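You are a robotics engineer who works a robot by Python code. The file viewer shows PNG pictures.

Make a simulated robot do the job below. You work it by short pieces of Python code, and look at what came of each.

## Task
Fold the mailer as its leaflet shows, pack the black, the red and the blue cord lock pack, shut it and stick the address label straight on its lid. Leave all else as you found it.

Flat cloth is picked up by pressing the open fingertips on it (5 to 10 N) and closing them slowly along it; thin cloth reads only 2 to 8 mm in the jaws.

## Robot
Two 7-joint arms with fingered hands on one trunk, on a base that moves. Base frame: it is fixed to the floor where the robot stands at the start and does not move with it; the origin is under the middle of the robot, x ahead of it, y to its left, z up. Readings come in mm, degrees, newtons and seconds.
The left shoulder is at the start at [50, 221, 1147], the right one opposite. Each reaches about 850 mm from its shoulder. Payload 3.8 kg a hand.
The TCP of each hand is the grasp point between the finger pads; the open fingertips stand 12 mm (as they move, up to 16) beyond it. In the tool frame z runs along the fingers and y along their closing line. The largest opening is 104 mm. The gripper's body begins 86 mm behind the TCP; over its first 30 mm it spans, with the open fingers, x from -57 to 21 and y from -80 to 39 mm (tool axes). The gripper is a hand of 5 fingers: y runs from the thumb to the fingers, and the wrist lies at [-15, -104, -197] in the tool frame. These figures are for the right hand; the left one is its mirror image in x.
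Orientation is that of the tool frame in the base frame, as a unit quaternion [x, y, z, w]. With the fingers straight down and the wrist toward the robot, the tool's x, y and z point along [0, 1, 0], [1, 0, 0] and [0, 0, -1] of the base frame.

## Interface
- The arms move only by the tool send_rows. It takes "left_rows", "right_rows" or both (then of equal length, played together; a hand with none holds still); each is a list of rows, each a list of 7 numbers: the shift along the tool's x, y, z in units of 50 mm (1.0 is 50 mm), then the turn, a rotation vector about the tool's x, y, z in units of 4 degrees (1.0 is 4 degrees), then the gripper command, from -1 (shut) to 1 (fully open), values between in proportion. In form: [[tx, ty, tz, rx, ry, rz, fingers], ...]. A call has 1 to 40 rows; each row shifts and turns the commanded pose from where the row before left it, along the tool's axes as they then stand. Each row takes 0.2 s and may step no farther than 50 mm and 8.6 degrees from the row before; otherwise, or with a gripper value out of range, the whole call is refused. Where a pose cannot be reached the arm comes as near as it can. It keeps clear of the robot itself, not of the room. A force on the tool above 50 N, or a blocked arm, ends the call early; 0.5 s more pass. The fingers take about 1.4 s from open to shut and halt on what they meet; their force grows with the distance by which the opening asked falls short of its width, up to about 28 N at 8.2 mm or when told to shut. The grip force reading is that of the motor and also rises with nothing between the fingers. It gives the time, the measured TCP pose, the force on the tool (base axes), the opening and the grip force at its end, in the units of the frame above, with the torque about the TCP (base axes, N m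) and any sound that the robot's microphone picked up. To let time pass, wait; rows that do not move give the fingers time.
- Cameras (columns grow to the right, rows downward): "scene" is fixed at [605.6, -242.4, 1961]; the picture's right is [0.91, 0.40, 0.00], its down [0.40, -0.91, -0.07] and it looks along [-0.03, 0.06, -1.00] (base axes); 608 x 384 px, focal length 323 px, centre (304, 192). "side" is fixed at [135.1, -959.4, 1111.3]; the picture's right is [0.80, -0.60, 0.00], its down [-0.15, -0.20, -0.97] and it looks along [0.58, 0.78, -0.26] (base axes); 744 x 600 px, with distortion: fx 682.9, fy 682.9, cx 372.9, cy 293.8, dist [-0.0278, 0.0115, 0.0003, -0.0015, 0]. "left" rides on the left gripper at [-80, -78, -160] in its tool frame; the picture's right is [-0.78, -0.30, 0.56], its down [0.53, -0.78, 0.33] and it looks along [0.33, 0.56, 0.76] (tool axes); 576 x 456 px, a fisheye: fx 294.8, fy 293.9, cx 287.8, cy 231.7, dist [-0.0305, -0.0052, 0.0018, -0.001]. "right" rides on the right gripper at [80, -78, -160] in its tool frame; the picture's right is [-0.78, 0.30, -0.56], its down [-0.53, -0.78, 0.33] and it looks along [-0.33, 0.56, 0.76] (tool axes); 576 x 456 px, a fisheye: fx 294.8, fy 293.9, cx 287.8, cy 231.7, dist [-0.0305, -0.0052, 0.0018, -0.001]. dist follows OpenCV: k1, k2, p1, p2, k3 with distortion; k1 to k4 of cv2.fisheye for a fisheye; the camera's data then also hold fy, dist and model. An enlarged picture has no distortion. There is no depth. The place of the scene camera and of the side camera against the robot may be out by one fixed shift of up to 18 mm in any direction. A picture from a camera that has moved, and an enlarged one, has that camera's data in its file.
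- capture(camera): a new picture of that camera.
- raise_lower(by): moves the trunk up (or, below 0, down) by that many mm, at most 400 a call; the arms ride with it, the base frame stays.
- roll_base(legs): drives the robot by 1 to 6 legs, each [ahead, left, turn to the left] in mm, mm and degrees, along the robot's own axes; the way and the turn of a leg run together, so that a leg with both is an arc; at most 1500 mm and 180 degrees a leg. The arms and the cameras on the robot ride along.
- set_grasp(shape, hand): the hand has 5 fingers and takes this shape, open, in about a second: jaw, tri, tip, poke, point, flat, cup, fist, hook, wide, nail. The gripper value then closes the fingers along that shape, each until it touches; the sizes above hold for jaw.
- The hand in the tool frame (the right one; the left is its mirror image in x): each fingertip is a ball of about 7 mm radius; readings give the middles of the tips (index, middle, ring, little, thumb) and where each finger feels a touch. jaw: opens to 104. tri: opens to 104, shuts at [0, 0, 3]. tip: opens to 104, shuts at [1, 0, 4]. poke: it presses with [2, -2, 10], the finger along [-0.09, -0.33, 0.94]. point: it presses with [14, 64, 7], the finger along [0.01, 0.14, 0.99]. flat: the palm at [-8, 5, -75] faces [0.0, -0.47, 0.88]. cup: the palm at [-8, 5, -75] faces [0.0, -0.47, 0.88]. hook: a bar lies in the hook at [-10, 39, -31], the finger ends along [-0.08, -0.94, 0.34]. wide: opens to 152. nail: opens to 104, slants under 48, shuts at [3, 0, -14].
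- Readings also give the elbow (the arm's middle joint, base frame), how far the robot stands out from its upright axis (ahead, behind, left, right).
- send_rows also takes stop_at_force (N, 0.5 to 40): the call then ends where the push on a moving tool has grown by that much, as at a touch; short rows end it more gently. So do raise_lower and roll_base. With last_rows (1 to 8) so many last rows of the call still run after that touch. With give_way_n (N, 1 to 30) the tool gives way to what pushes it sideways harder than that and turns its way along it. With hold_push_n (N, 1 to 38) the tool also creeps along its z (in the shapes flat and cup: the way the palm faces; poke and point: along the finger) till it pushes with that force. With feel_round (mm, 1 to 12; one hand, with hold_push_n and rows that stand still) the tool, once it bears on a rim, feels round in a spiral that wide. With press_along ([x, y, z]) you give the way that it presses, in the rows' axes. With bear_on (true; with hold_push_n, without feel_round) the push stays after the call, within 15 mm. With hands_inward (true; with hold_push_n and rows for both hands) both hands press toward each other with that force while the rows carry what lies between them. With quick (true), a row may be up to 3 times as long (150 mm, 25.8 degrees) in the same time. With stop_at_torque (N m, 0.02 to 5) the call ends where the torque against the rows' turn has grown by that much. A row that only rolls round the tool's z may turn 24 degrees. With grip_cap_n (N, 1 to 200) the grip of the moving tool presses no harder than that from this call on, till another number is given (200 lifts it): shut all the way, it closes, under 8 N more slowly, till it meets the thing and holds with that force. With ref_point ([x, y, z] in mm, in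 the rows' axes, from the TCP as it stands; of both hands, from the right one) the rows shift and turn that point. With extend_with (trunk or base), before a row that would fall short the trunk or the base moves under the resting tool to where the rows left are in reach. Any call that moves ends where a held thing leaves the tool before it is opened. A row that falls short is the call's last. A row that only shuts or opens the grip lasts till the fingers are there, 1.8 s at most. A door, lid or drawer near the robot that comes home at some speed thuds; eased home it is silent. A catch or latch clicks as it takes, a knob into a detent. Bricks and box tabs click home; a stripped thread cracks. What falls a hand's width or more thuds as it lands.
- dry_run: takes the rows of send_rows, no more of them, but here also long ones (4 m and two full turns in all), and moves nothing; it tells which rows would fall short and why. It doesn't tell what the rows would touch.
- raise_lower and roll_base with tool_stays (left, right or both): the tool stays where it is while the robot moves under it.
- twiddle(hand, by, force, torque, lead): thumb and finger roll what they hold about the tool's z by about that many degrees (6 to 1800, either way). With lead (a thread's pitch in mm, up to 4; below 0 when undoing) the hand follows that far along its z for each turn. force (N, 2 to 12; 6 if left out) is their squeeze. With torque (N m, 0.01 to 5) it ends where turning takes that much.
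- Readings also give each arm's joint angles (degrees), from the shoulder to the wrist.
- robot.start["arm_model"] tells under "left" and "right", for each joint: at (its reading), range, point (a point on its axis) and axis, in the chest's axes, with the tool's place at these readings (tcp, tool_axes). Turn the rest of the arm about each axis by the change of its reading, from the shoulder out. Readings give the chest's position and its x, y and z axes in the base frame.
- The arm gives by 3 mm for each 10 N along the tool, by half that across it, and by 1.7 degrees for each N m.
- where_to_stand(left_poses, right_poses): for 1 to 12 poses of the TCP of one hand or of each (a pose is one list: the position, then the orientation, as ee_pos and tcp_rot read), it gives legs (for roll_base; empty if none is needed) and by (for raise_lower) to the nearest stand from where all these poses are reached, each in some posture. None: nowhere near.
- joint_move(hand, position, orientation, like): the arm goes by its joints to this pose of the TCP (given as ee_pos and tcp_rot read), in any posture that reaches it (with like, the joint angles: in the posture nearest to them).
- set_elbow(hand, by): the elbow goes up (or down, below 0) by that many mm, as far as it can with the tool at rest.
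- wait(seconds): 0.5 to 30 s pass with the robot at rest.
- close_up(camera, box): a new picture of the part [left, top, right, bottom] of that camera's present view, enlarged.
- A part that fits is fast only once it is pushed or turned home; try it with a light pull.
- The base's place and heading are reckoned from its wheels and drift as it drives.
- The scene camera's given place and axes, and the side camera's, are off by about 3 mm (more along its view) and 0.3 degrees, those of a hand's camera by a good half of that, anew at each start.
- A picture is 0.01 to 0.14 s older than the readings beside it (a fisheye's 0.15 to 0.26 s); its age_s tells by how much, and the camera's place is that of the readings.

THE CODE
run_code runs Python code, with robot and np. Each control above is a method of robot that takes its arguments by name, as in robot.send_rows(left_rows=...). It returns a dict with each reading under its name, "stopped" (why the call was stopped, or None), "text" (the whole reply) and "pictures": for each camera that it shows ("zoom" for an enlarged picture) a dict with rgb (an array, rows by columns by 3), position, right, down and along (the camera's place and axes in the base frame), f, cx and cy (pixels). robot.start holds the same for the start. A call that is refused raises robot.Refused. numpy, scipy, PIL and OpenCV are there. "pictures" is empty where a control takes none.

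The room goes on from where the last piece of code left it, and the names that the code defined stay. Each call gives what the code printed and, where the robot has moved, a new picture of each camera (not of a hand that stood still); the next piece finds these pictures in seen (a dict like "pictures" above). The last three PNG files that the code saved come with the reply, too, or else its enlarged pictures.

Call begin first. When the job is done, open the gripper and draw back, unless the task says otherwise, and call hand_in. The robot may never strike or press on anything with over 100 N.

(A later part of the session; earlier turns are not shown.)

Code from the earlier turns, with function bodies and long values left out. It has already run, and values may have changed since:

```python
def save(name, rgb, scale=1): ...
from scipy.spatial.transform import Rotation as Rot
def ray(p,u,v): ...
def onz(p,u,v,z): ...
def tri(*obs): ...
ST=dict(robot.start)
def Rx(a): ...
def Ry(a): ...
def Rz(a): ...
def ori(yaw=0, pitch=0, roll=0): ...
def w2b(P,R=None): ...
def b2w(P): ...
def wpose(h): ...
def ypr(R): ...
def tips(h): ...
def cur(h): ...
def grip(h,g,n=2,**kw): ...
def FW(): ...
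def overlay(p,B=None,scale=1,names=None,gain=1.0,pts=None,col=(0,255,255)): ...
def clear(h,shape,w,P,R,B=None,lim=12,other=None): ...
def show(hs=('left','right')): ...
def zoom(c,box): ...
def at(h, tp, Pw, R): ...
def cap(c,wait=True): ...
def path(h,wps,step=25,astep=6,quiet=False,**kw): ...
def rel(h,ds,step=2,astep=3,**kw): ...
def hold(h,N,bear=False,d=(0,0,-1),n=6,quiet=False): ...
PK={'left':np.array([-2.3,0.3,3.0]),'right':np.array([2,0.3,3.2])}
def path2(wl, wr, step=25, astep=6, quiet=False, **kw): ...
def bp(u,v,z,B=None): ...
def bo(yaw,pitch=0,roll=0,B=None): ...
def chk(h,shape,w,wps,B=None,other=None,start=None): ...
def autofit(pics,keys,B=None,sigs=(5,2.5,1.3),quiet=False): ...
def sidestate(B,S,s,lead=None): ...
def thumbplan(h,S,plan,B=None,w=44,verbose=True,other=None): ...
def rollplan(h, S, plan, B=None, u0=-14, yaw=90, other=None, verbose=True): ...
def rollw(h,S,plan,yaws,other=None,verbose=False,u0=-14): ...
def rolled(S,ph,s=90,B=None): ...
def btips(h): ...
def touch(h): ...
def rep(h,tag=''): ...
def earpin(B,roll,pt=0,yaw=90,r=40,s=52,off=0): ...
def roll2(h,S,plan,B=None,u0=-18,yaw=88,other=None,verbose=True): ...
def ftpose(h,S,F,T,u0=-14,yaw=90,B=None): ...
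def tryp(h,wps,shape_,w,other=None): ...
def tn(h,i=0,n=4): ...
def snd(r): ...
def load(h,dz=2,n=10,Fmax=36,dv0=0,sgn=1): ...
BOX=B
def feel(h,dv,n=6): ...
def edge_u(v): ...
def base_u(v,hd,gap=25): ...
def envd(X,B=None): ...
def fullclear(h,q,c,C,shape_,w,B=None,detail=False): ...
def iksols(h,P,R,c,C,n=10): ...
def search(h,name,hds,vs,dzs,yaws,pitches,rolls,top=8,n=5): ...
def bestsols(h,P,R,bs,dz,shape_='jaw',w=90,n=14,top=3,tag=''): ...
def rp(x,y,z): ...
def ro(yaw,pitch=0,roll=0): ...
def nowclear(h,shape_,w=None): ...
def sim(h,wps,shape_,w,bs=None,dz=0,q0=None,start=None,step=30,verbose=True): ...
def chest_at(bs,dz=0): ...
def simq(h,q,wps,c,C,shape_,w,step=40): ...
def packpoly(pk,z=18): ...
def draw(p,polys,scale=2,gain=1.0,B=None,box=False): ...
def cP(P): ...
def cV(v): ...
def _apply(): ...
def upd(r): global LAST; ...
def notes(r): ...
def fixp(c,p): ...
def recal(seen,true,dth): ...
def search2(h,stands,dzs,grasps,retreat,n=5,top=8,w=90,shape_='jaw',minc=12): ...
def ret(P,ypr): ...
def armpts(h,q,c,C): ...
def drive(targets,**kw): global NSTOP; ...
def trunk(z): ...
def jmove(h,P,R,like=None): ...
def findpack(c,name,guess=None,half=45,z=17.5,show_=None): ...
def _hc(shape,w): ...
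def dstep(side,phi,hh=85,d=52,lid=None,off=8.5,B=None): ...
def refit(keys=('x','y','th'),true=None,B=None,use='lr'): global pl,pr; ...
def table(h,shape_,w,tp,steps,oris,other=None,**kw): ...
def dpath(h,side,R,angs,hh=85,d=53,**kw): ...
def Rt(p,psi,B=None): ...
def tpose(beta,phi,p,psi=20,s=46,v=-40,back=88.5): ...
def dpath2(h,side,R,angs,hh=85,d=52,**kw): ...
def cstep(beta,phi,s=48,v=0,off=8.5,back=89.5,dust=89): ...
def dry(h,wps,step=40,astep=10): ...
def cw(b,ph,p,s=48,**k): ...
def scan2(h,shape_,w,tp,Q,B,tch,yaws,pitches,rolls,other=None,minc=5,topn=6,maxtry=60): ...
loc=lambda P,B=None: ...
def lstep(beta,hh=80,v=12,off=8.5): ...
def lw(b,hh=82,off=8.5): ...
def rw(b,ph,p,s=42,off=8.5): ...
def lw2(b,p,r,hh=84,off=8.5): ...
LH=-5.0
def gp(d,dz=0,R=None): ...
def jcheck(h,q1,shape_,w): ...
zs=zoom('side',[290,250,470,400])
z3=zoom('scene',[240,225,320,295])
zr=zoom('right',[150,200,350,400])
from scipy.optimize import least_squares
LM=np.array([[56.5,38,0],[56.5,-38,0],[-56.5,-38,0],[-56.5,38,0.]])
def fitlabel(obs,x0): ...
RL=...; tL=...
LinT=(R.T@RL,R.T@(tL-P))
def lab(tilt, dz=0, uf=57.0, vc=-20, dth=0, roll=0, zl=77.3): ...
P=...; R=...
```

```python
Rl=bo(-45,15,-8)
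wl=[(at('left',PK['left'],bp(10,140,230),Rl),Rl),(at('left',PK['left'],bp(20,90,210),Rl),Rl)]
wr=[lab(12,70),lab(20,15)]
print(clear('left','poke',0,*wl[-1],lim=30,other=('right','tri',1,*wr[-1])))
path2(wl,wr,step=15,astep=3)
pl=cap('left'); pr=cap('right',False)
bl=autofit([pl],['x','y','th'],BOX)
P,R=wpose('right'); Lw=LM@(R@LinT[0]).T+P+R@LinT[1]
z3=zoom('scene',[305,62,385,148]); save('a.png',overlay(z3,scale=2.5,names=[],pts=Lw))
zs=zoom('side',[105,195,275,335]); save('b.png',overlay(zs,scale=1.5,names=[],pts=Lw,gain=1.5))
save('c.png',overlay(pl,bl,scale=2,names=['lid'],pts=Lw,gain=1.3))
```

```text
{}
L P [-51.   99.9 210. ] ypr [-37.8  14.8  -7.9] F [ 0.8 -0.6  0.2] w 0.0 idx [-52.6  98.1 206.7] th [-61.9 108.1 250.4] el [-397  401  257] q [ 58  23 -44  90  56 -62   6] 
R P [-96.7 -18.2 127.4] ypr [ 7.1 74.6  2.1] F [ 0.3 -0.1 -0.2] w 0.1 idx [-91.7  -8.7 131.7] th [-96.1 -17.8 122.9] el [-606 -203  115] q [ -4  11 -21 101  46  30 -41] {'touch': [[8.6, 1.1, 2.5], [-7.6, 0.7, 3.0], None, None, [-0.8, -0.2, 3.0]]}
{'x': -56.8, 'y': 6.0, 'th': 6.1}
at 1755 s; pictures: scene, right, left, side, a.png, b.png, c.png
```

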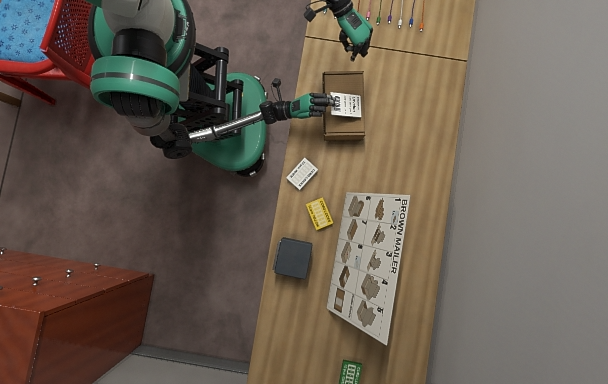

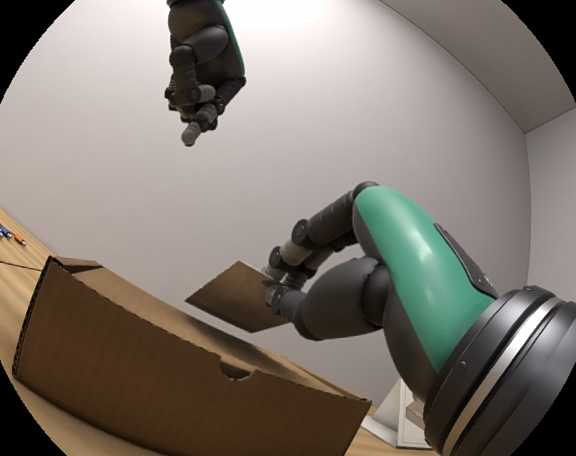

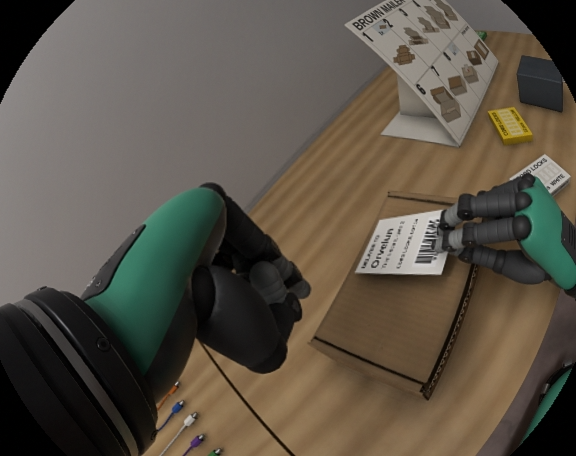

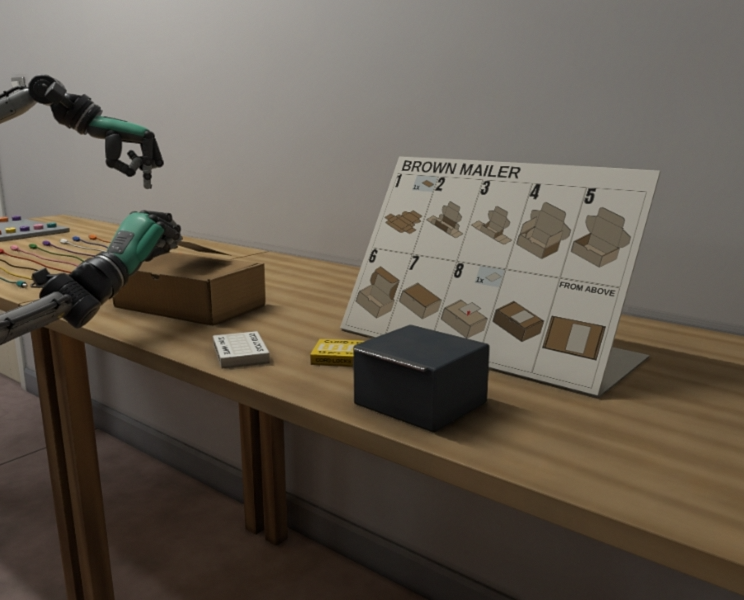

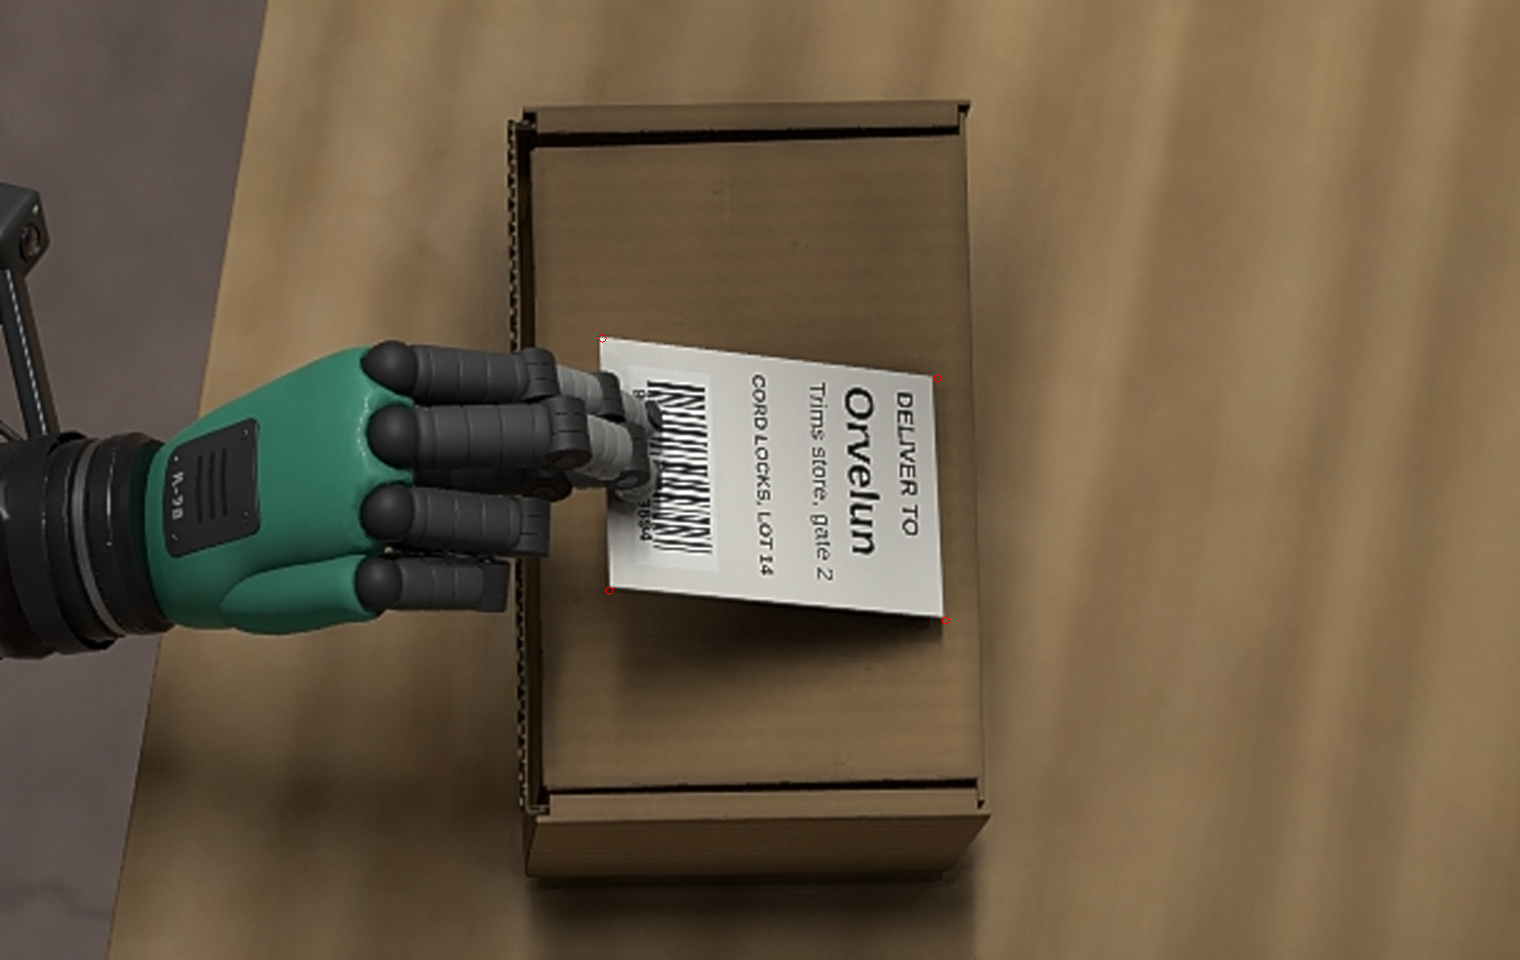

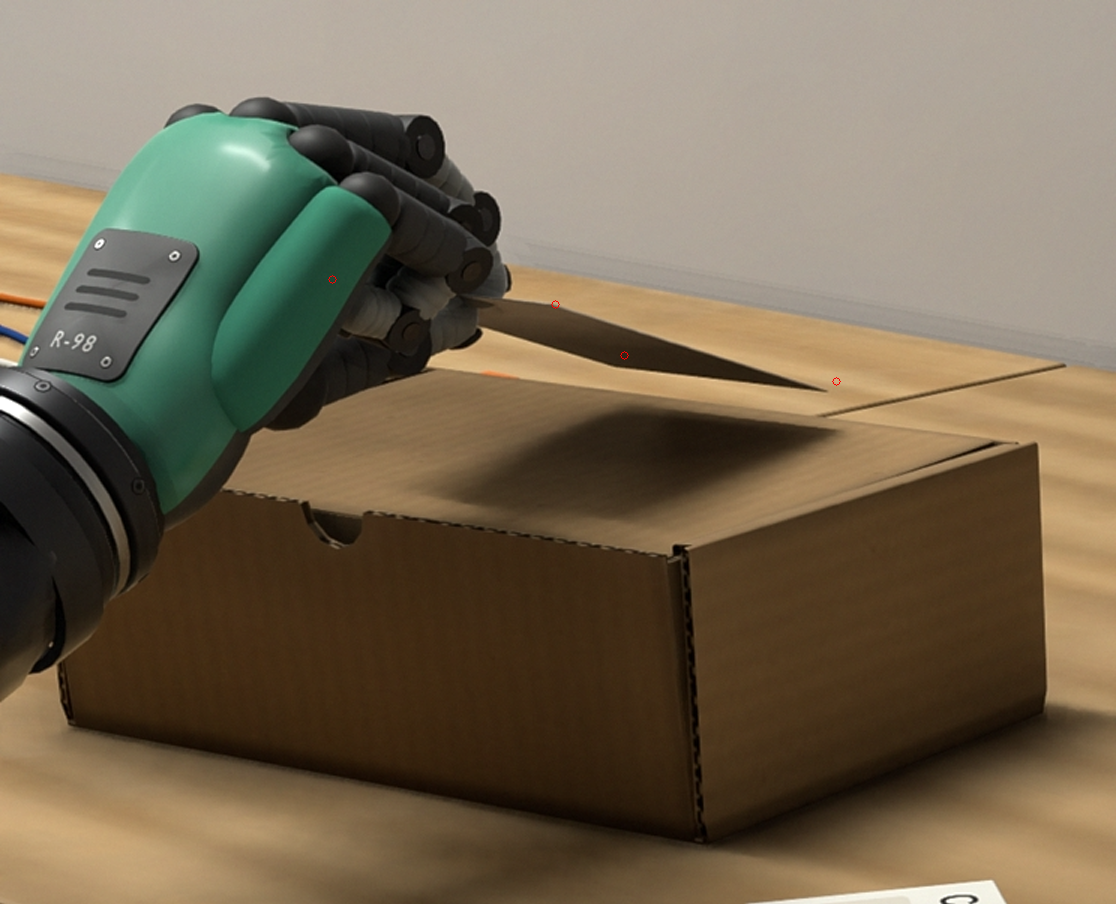

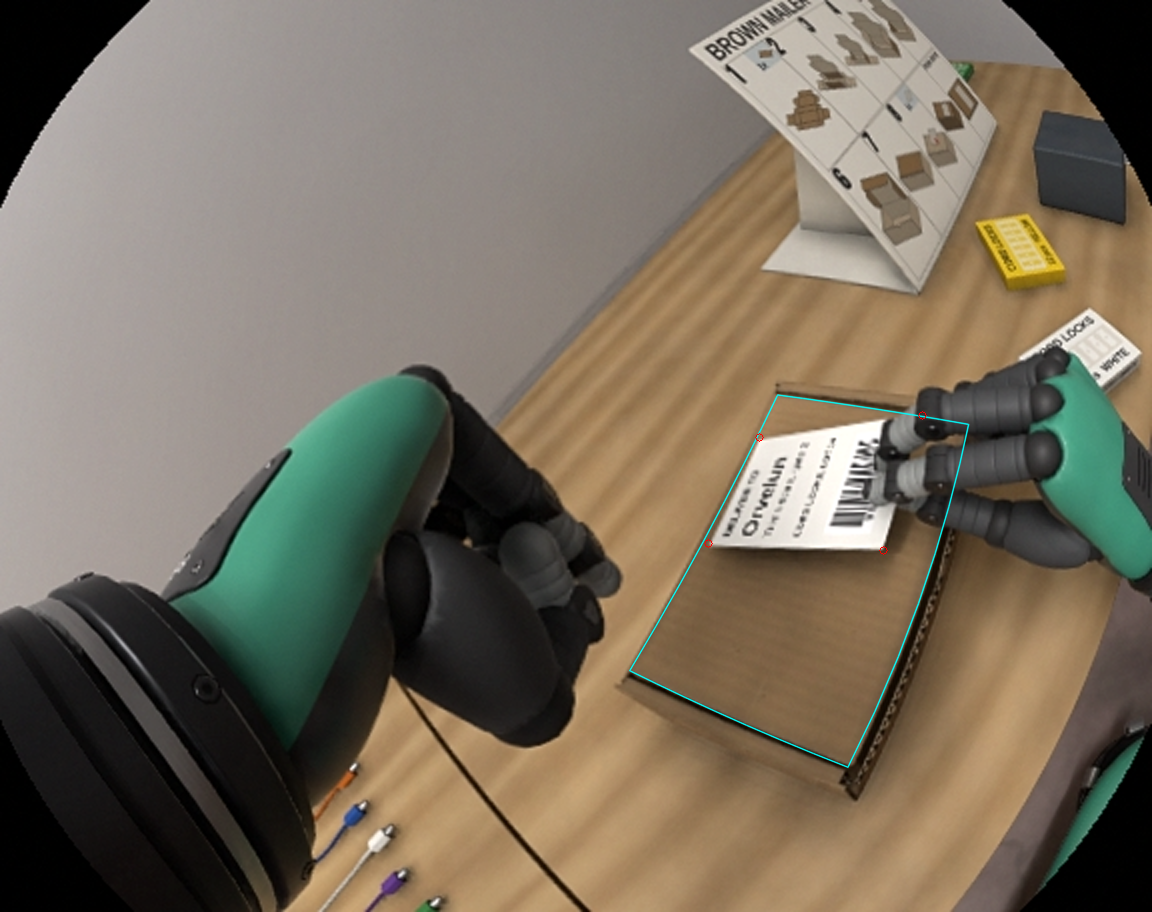

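```python
RL,tL=fitlabel([(zs,1.5,{0:(620,365),1:(828,391),2:(548,305)}),(z3,2.5,{0:(934,377),1:(943,617),2:(611,586),3:(600,337)})],[-50,-10,110,7,20,0])
def topw(p,s,uv,z=77): return b2w(onz(p,(uv[0]+.5)/s-.5,(uv[1]+.5)/s-.5,w2b(np.array([0,0,z]))[2]))
BC=np.array([topw(z3,2.5,uv,76.2) for uv in((970,100),(991,814),(536,816),(523,107))]); print(BC.round(1))
ang=lambda d: np.degrees(np.arctan2(d[1],d[0])).round(2)
print(ang(BC[0]-BC[3]),ang(BC[1]-BC[2]),ang(BC[0]-BC[1])-90,ang(BC[3]-BC[2])-90)
thb=np.mean([ang(BC[0]-BC[1])-90,ang(BC[3]-BC[2])-90]); cb=BC.mean(0); print(cb,thb)
print(((LM@RL.T+tL-[cb[0],cb[1],0])@Rz(thb)).round(1))
print(tri((z3,991/2.5,814/2.5),(zs,1038/1.5,443/1.5)), b2w(tri((z3,991/2.5,814/2.5),(zs,1038/1.5,443/1.5))[0]))
```

```text
label [-53.6 -10.3 108.5   7.7  20.9  -0.3] rms 0.34
[[  -1.9  128.6   76.2]
 [  26.5  -96.7   76.2]
 [-113.2 -112.7   76.2]
 [-140.9  111.1   76.2]]
7.2 6.53 7.180000000000007 7.060000000000002
[-57.37   7.55  76.2 ] 7.1200000000000045
[[ 53.8  20.3  88.1]
 [ 54.7 -55.7  88.5]
 [-50.9 -56.6 128.8]
 [-51.7  19.3 128.4]]
(array([669.61, 101.68, 857.06]), [0.2, 0.2]) [ 26.55 -96.89  76.56]
at 1755 s; pictures: none, as the robot has not moved
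```

```python
kw=dict(uf=59.8,vc=-22.3,dth=-0.55,roll=0.3)
path('right',[lab(20,10,**kw),lab(20,6.5,**kw)],step=2,astep=1)
upd(robot.wait(seconds=1))
z3=zoom('scene',[305,62,385,148]); save('a.png',overlay(z3,scale=2.5,names=[]))
zs=zoom('side',[105,195,275,335]); save('b.png',overlay(zs,scale=1.5,names=[],gain=1.5))
```

```text
R P [-92.7 -19.  120.3] ypr [ 6.2 74.6  2.1] F [ 0.8 -0.  -0.5] w 0.1 idx [-87.5  -9.6 124.6] th [-91.4 -18.  114.8] el [-601 -199  117] q [ -3  11 -21  99  46  32 -41] {'touch': [[9.0, 0.0, 2.1], [-8.5, 0.1, 3.1], None, None, [0.7, 0.1, 3.1]]}
at 1757 s; pictures: scene, right, side, a.png, b.png
```

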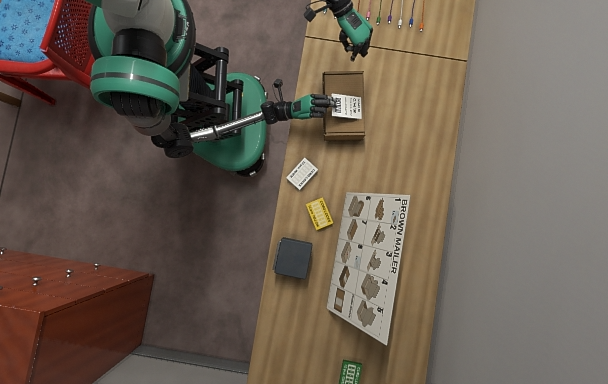

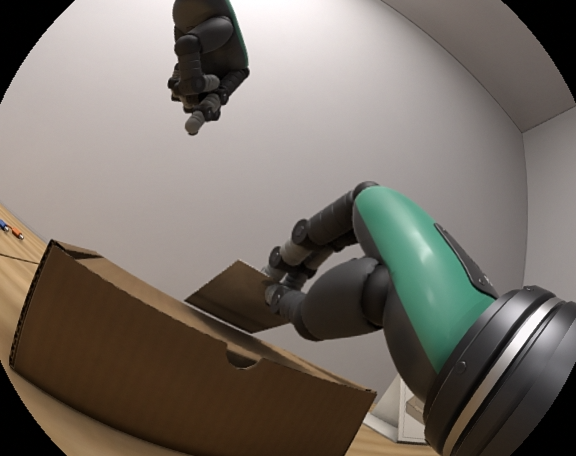

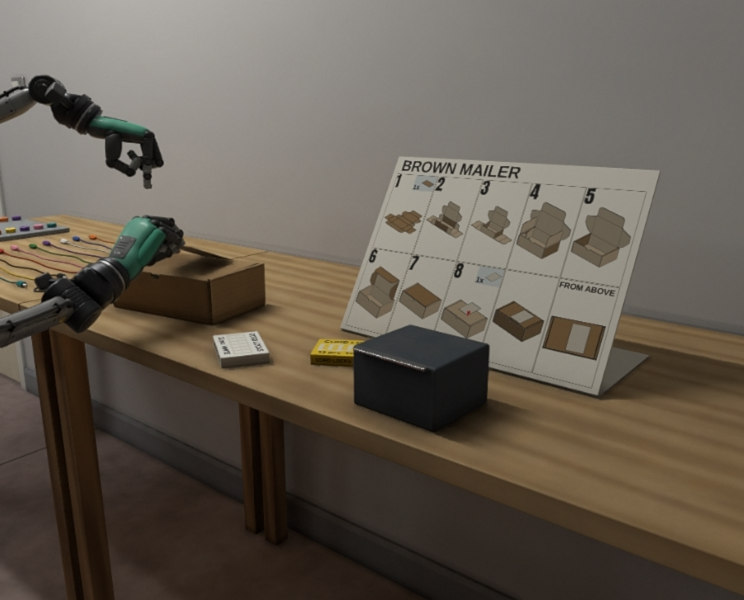

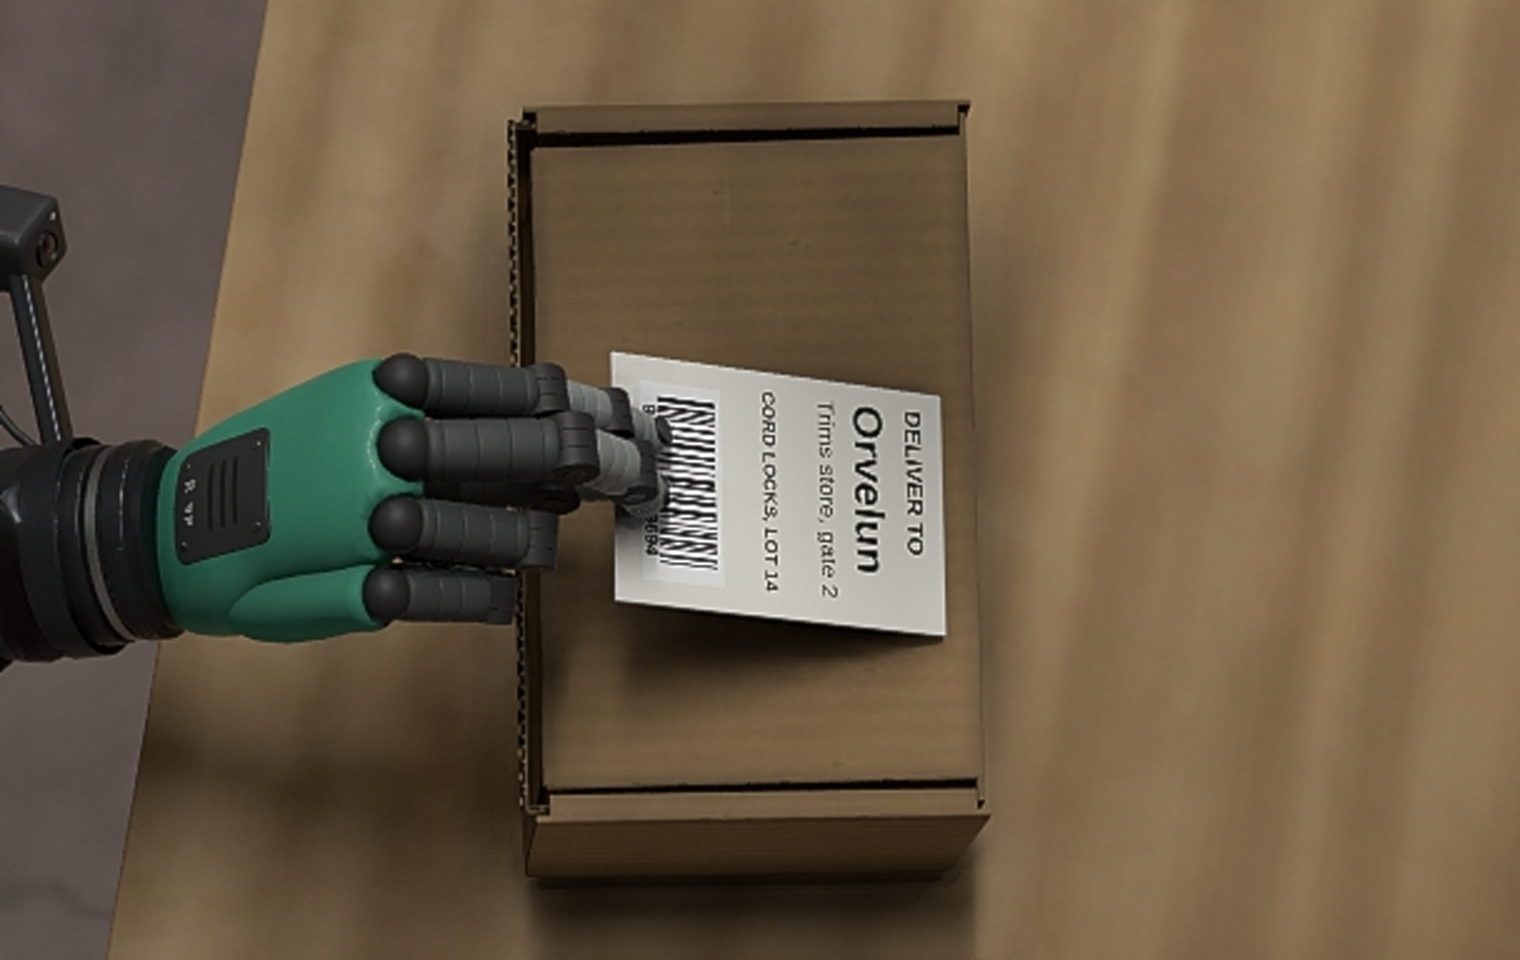

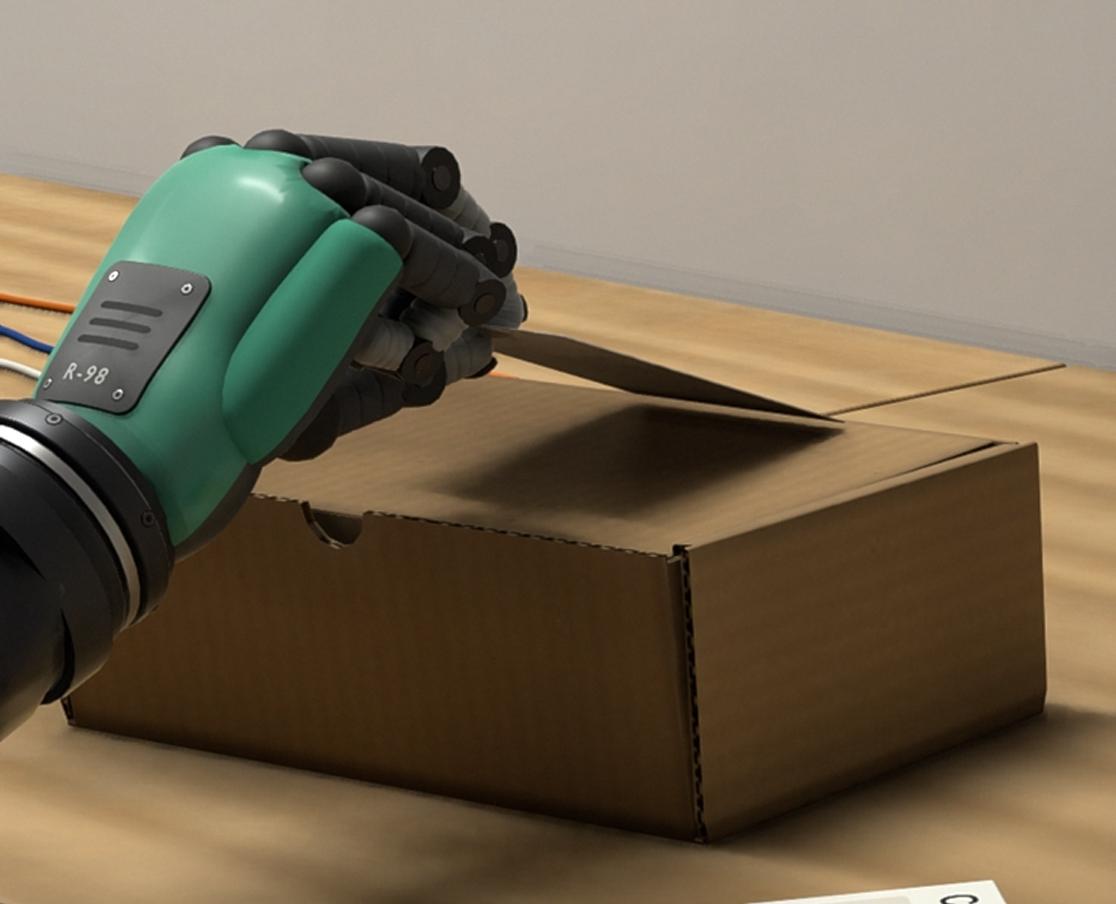

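```python
path('right',[lab(20,3.2,**kw)],step=1.5,astep=1)
BOX.update(x=-57.4,y=7.2,th=7.1)
Rl=bo(-50,16,-6)
wl=[(at('left',PK['left'],bp(48,-10,150),Rl),Rl),(at('left',PK['left'],bp(49,-20,100),Rl),Rl)]
oth=('right','tri',1,*wpose('right'))
print(clear('left','poke',0,at('left',PK['left'],bp(49,-20,87),Rl),Rl,lim=20,other=oth)); c=chk('left','poke',0,wl,other=oth); sim('left',wl,'poke',0)
if c>8:
    path('left',wl,step=12,astep=3); print(btips('left')[0])
    z3=zoom('scene',[305,62,385,148]); save('a.png',overlay(z3,scale=2.5,names=[],pts=tips('left')[:1]))
    zs=zoom('side',[105,195,275,335]); save('b.png',overlay(zs,scale=1.5,names=[],gain=1.5,pts=tips('left')[:1]))
```

```text
R P [-95.1 -17.7 117.4] ypr [ 6.3 74.6  2.2] F [1.3 0.1 0.3] w 0.1 idx [-89.9  -8.3 121.7] th [-93.8 -16.8 111.9] el [-600 -203  117] q [ -3  12 -22  99  47  33 -41] {'touch': [[8.9, -0.6, 2.7], [-7.8, 0.7, 2.5], None, None, [0.9, -0.1, 2.8]]}
{'back': ('f0', 8), 'lid': ('f0', 2)}
clear [(61.8, 'hand:t'), (14.7, 'lid:f0')]
[ -8.   6. 153.] (64.2, 'box:f0') err 0.0 mg 32 [ 66   9 -58  66  59 -47  -2] el [-363.  329.  276.]
[ -5.  -4. 103.] (14.2, 'box:f0') err 0.0 mg 30 [ 65   7 -62  59  62 -39  -5] el [-365.  316.  268.]
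off by [ 1.7  0.9 -3.5]
L P [-3.6 -3.1 99. ] ypr [-43.   15.9  -6.1] F [-0.4  0.2  0.7] w 0.0 idx [-5.3 -4.6 95.7] th [-15.2   5.7 139. ] el [-376  300  248] q [ 59   3 -51  59  55 -44 -10] 
[ 50.3 -18.2  95.7]
at 1762 s; pictures: scene, left, side, a.png, b.png
```

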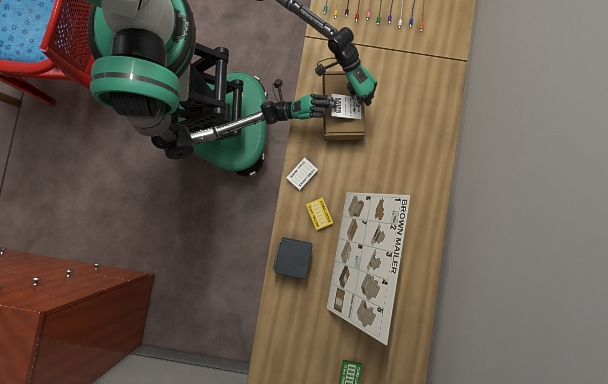

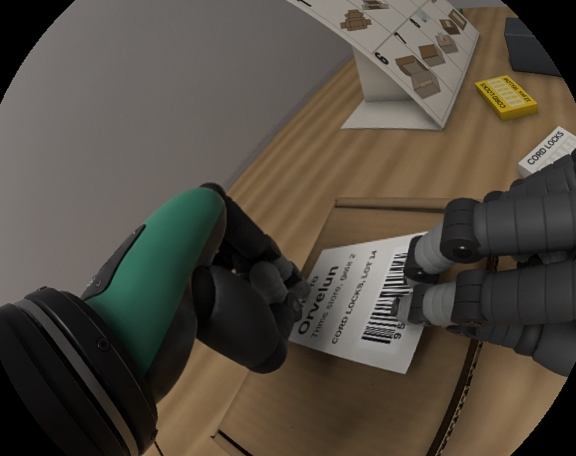

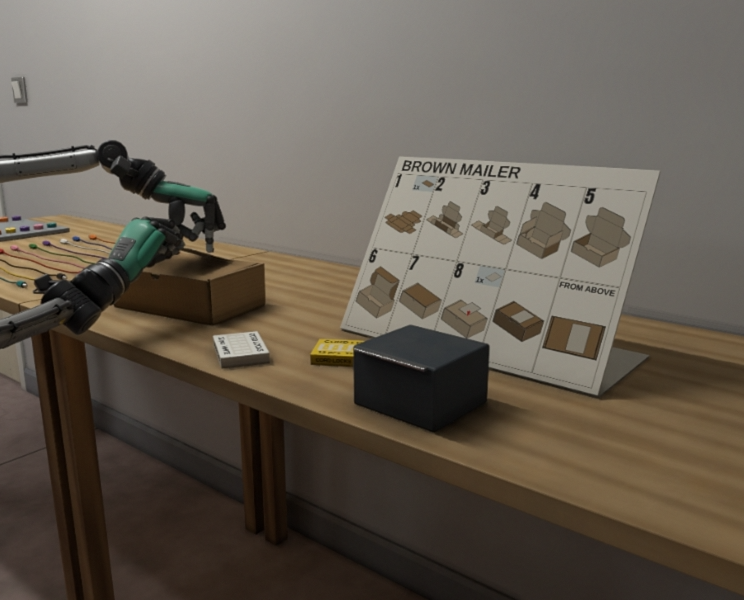

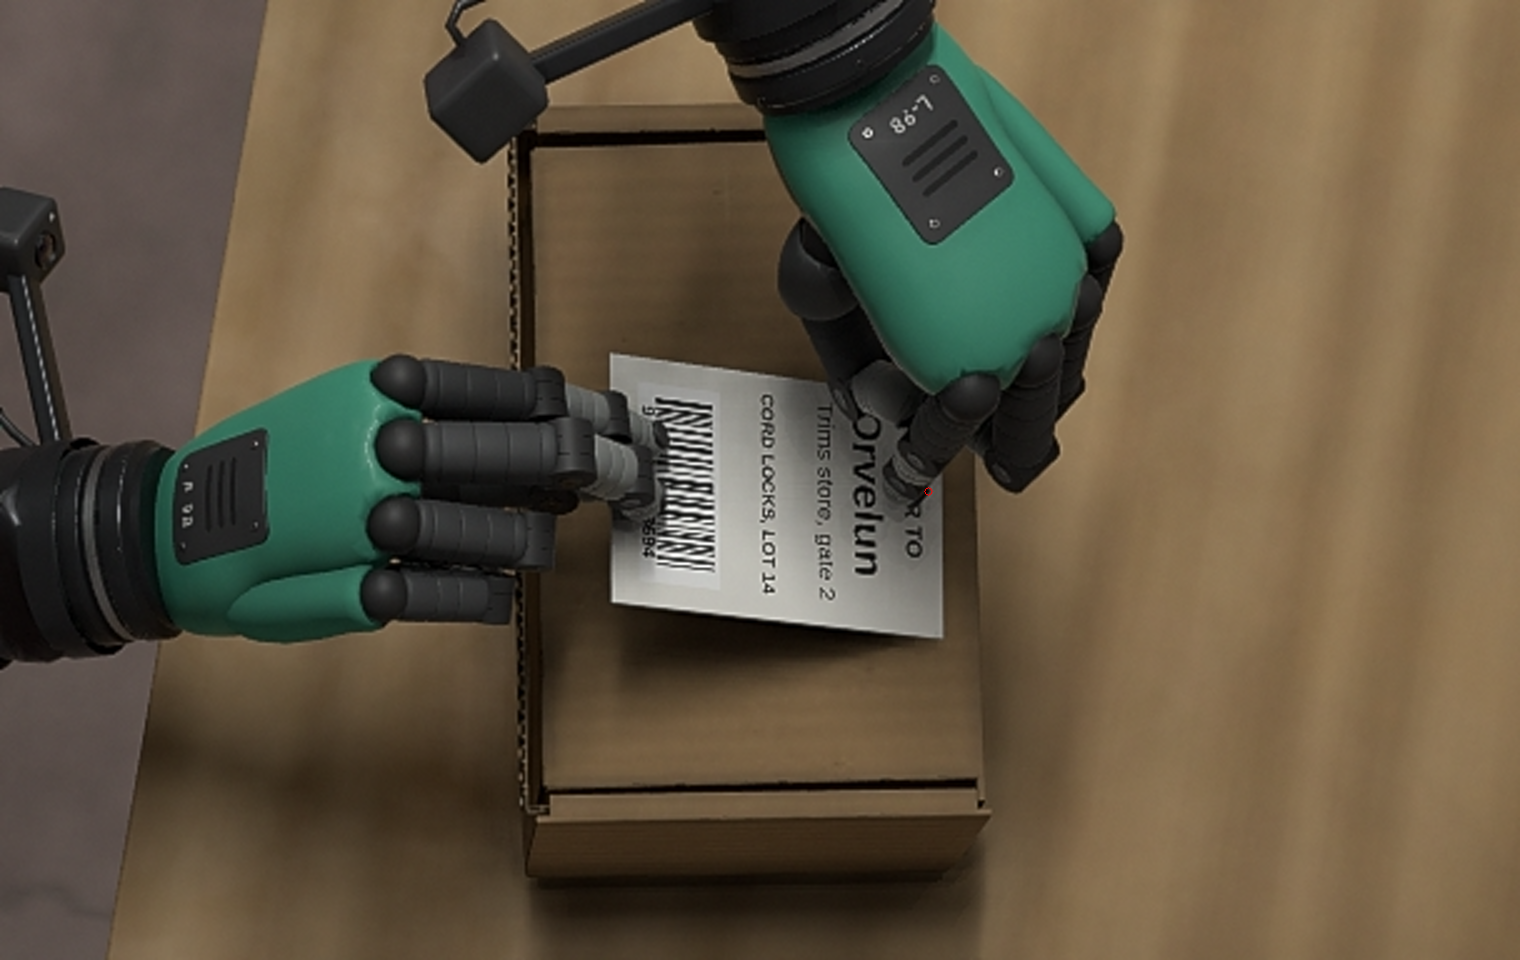

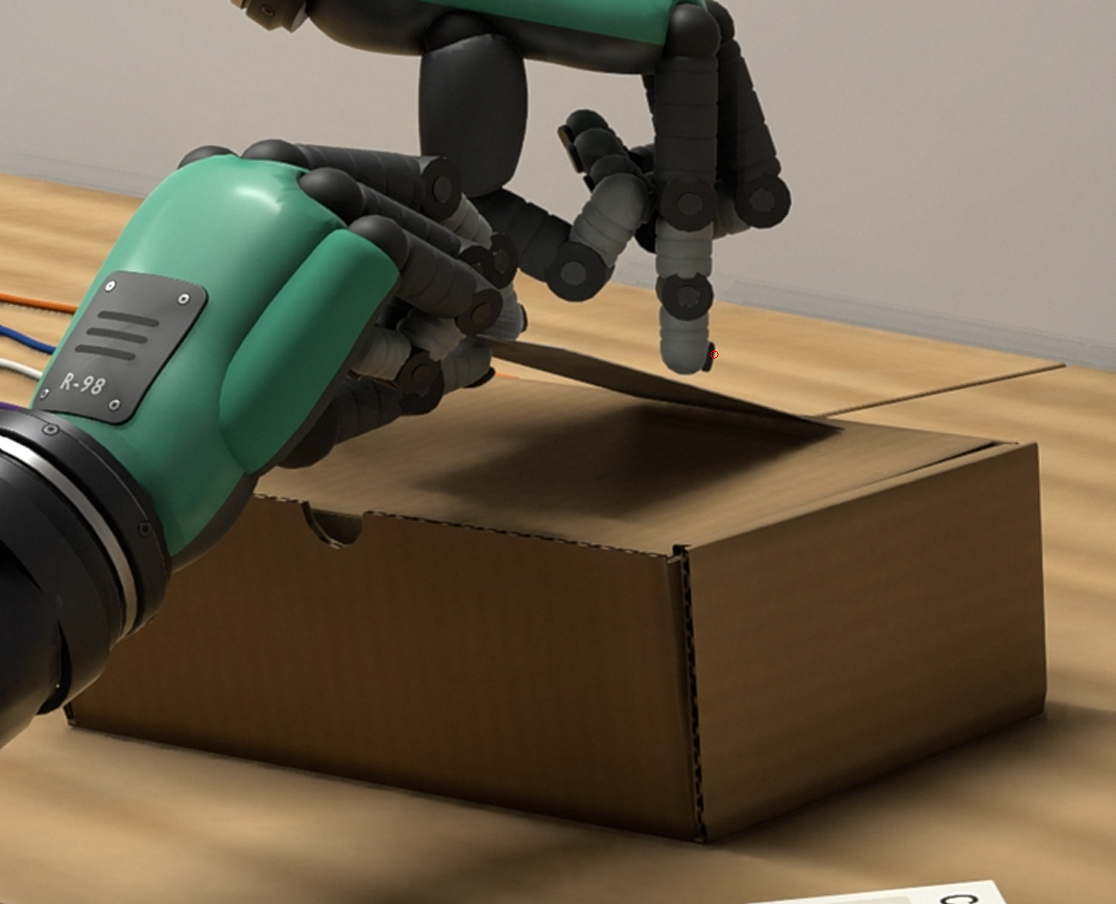

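```python
rel('left',Rz(7)@np.array([3.5,-1,0]),step=2,quiet=True)
rel('left',[0,0,-14],step=1,stop_at_force=1.5)
hold('left',3,bear=True)
print(btips('left')[0])
z3=zoom('scene',[305,62,385,148]); save('a.png',overlay(z3,scale=2.5,names=[]))
zs=zoom('side',[105,195,275,335]); save('b.png',overlay(zs,scale=1.5,names=[],gain=1.5))
rep('right')
```

```text
> stopped in row 14 (left hand): the force on the tool changed by as much as was asked
L P [-1.1 -4.6 90. ] ypr [-43.   15.9  -6.1] F [0.4 0.7 1.5] w 0.0 idx [-0.4 -8.3 87.5] th [-12.7   4.2 130. ] el [-375  291  248] q [ 59   2 -51  56  56 -43 -12] {'touch': [[-2.5, -1.1, 9.1], None, None, None, None]}
L P [-0.9 -4.3 89.8] ypr [-43.   16.   -6.2] F [1.5 0.4 2.9] w 0.0 idx [-1.3 -6.9 86.5] th [-12.5   4.5 129.8] el [-374  294  247] q [ 59   2 -51  56  56 -43 -12] {'touch': [[-4.0, 1.1, 10.5], None, None, None, None]}
[ 53.9 -20.9  86.5]
 [-0.2  0.6  0.7] [[-34.6, -12.9, 122.3], [-35.7, -28.5, 120.4], [-40.0, -19.6, 112.2]] w 0.1 gf 13.9 [True, True, False, False, True]
at 1768 s; pictures: scene, left, side, a.png, b.png
```

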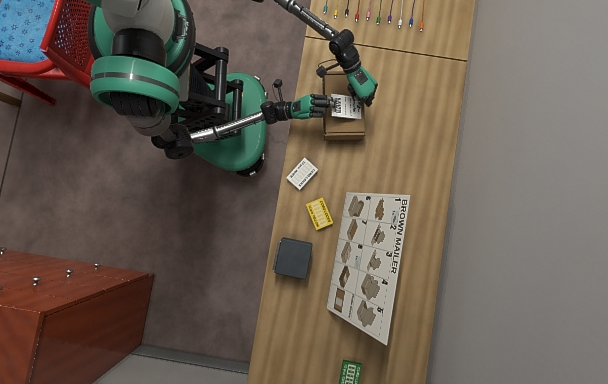

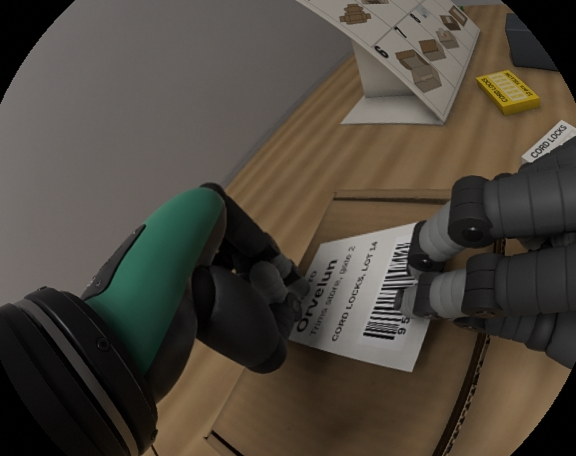

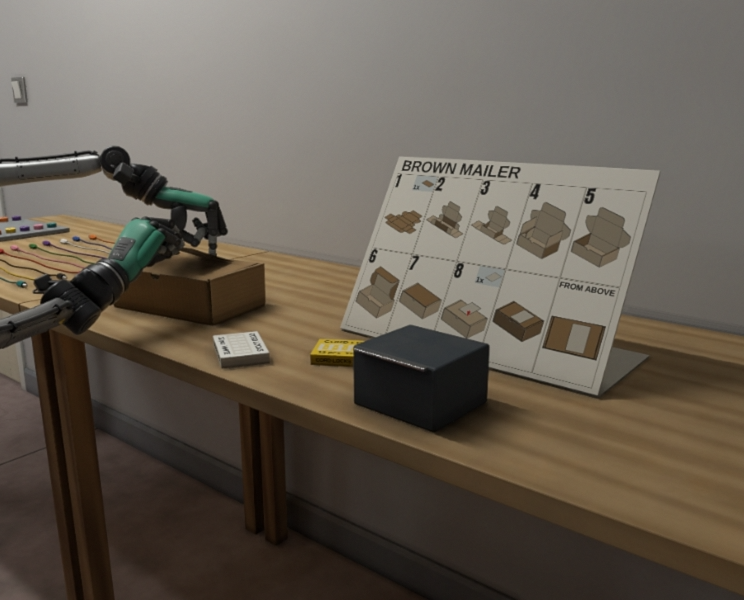

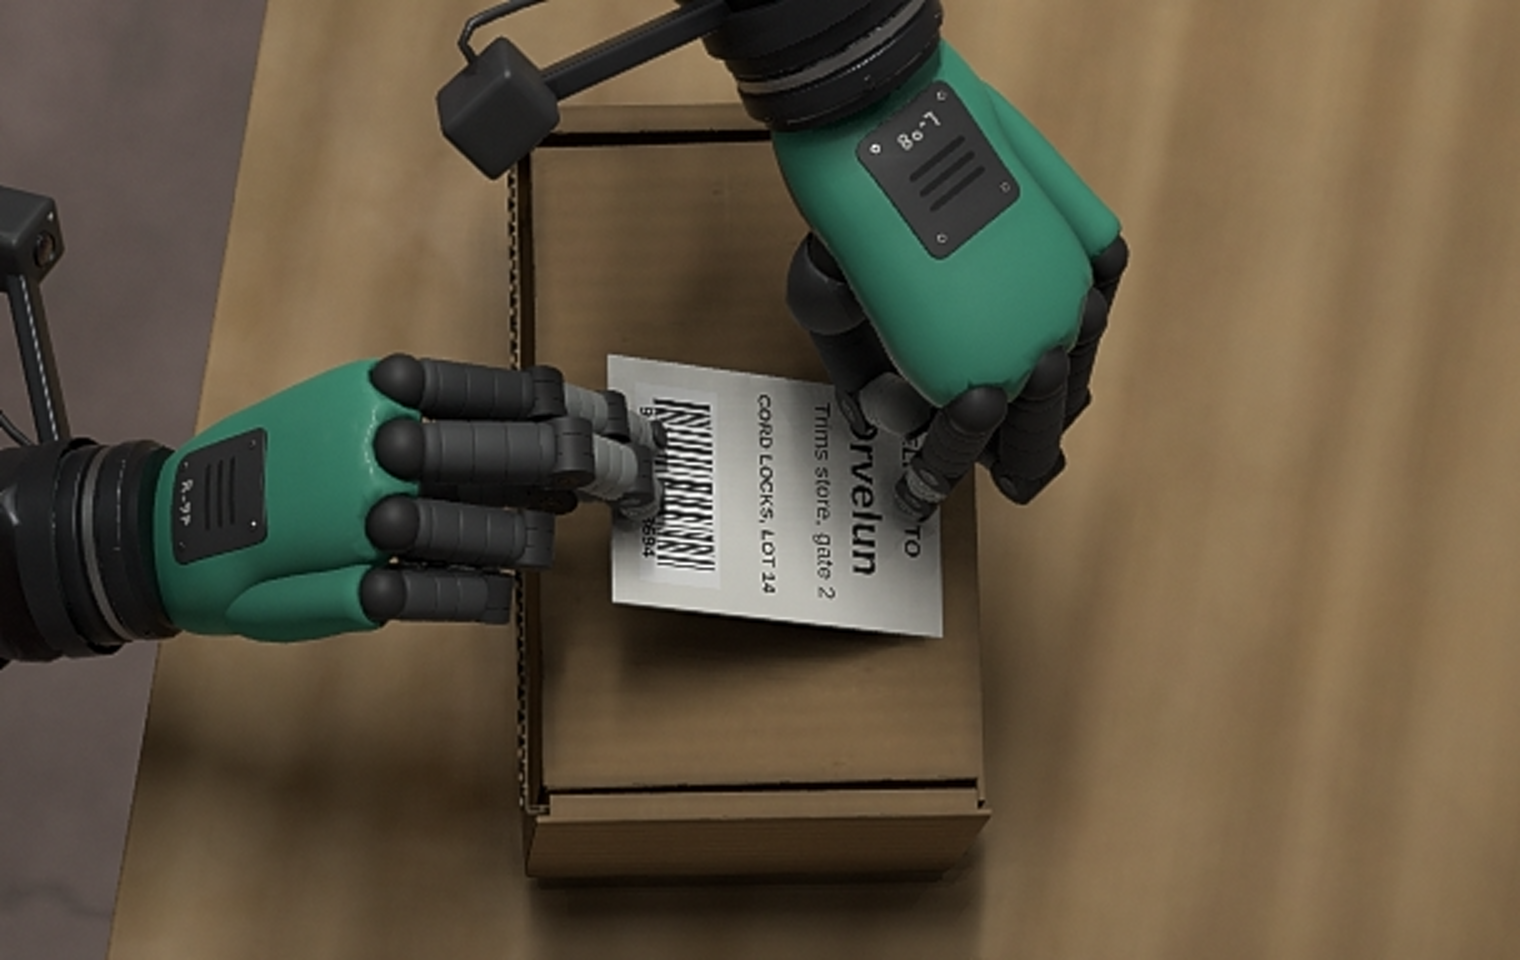

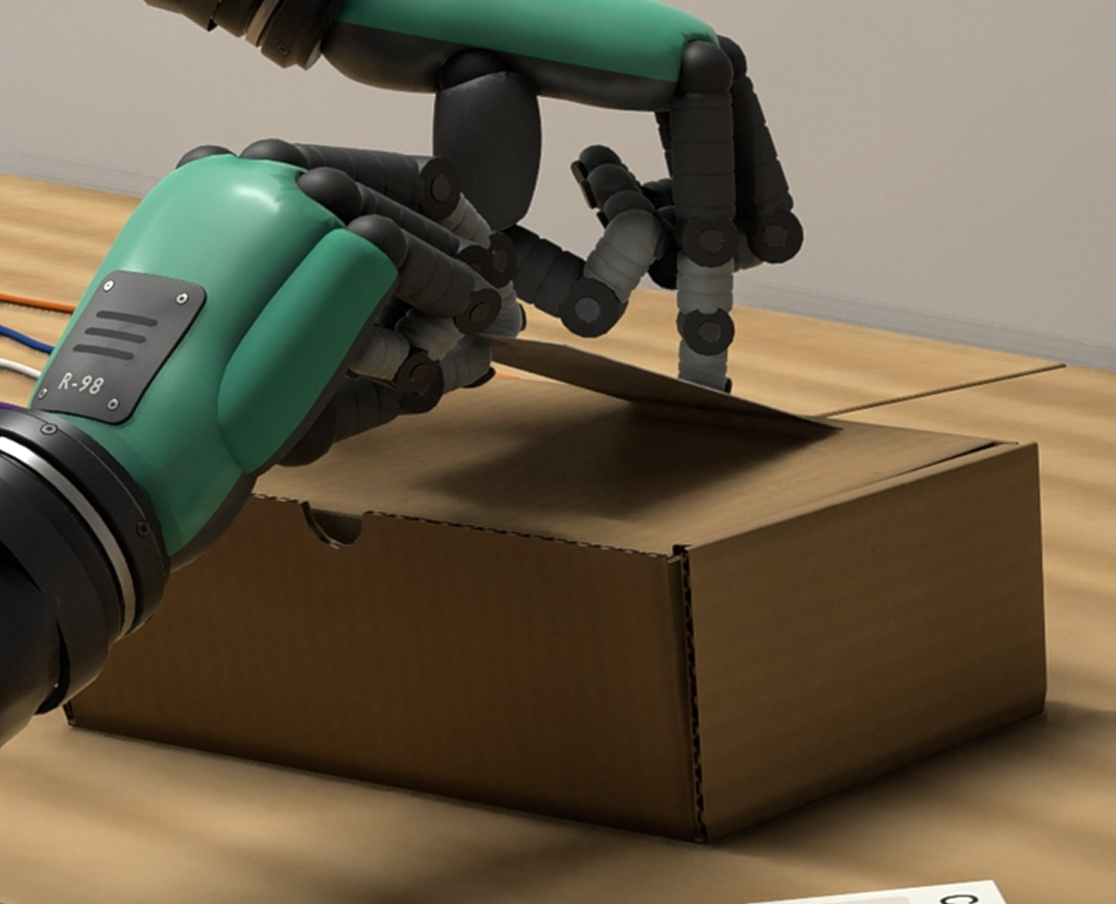

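```python
P0,R0=cur('right'); eu=Rz(7.1)@np.array([1,0,0.])
w=[(P0-eu*8+[0,0,-3],R0),(P0-eu*30+[0,0,-5],R0),(P0-eu*60+[0,0,15],R0)]
chk('right','tri',10,w)
grip('right',10/52-1,n=3)
z3=zoom('scene',[305,62,385,148]); save('a.png',overlay(z3,scale=1.5,names=[]))
path('right',w[:2],step=1.5)
upd(robot.wait(seconds=1)); rep('left')
z3=zoom('scene',[305,62,385,148]); save('b.png',overlay(z3,scale=2.5,names=[]))
zs=zoom('side',[105,195,275,335]); save('c.png',overlay(zs,scale=1.5,names=[],gain=1.5))
```

```text
clear [(12.7, 'front:t'), (12.9, 'front:t'), (19.8, 'front:t')]
R P [-124.   -22.   113.1] ypr [ 6.2 74.7  2.1] F [-0.6 -0.2 -0.6] w 11.0 idx [-118.3  -13.8  123.7] th [-124.6  -21.7  100.2] el [-625 -211  122] q [ -8  13 -22 103  46  35 -41] 
 [-1.2  1.   3.6] [[52.6, -20.4, 83.3], [53.3, 4.2, 128.6], [43.2, -7.4, 126.0]] w 0.0 gf 0.2 [True, False, False, False, False]
at 1776 s; pictures: scene, right, left, side, a.png, b.png, c.png
```

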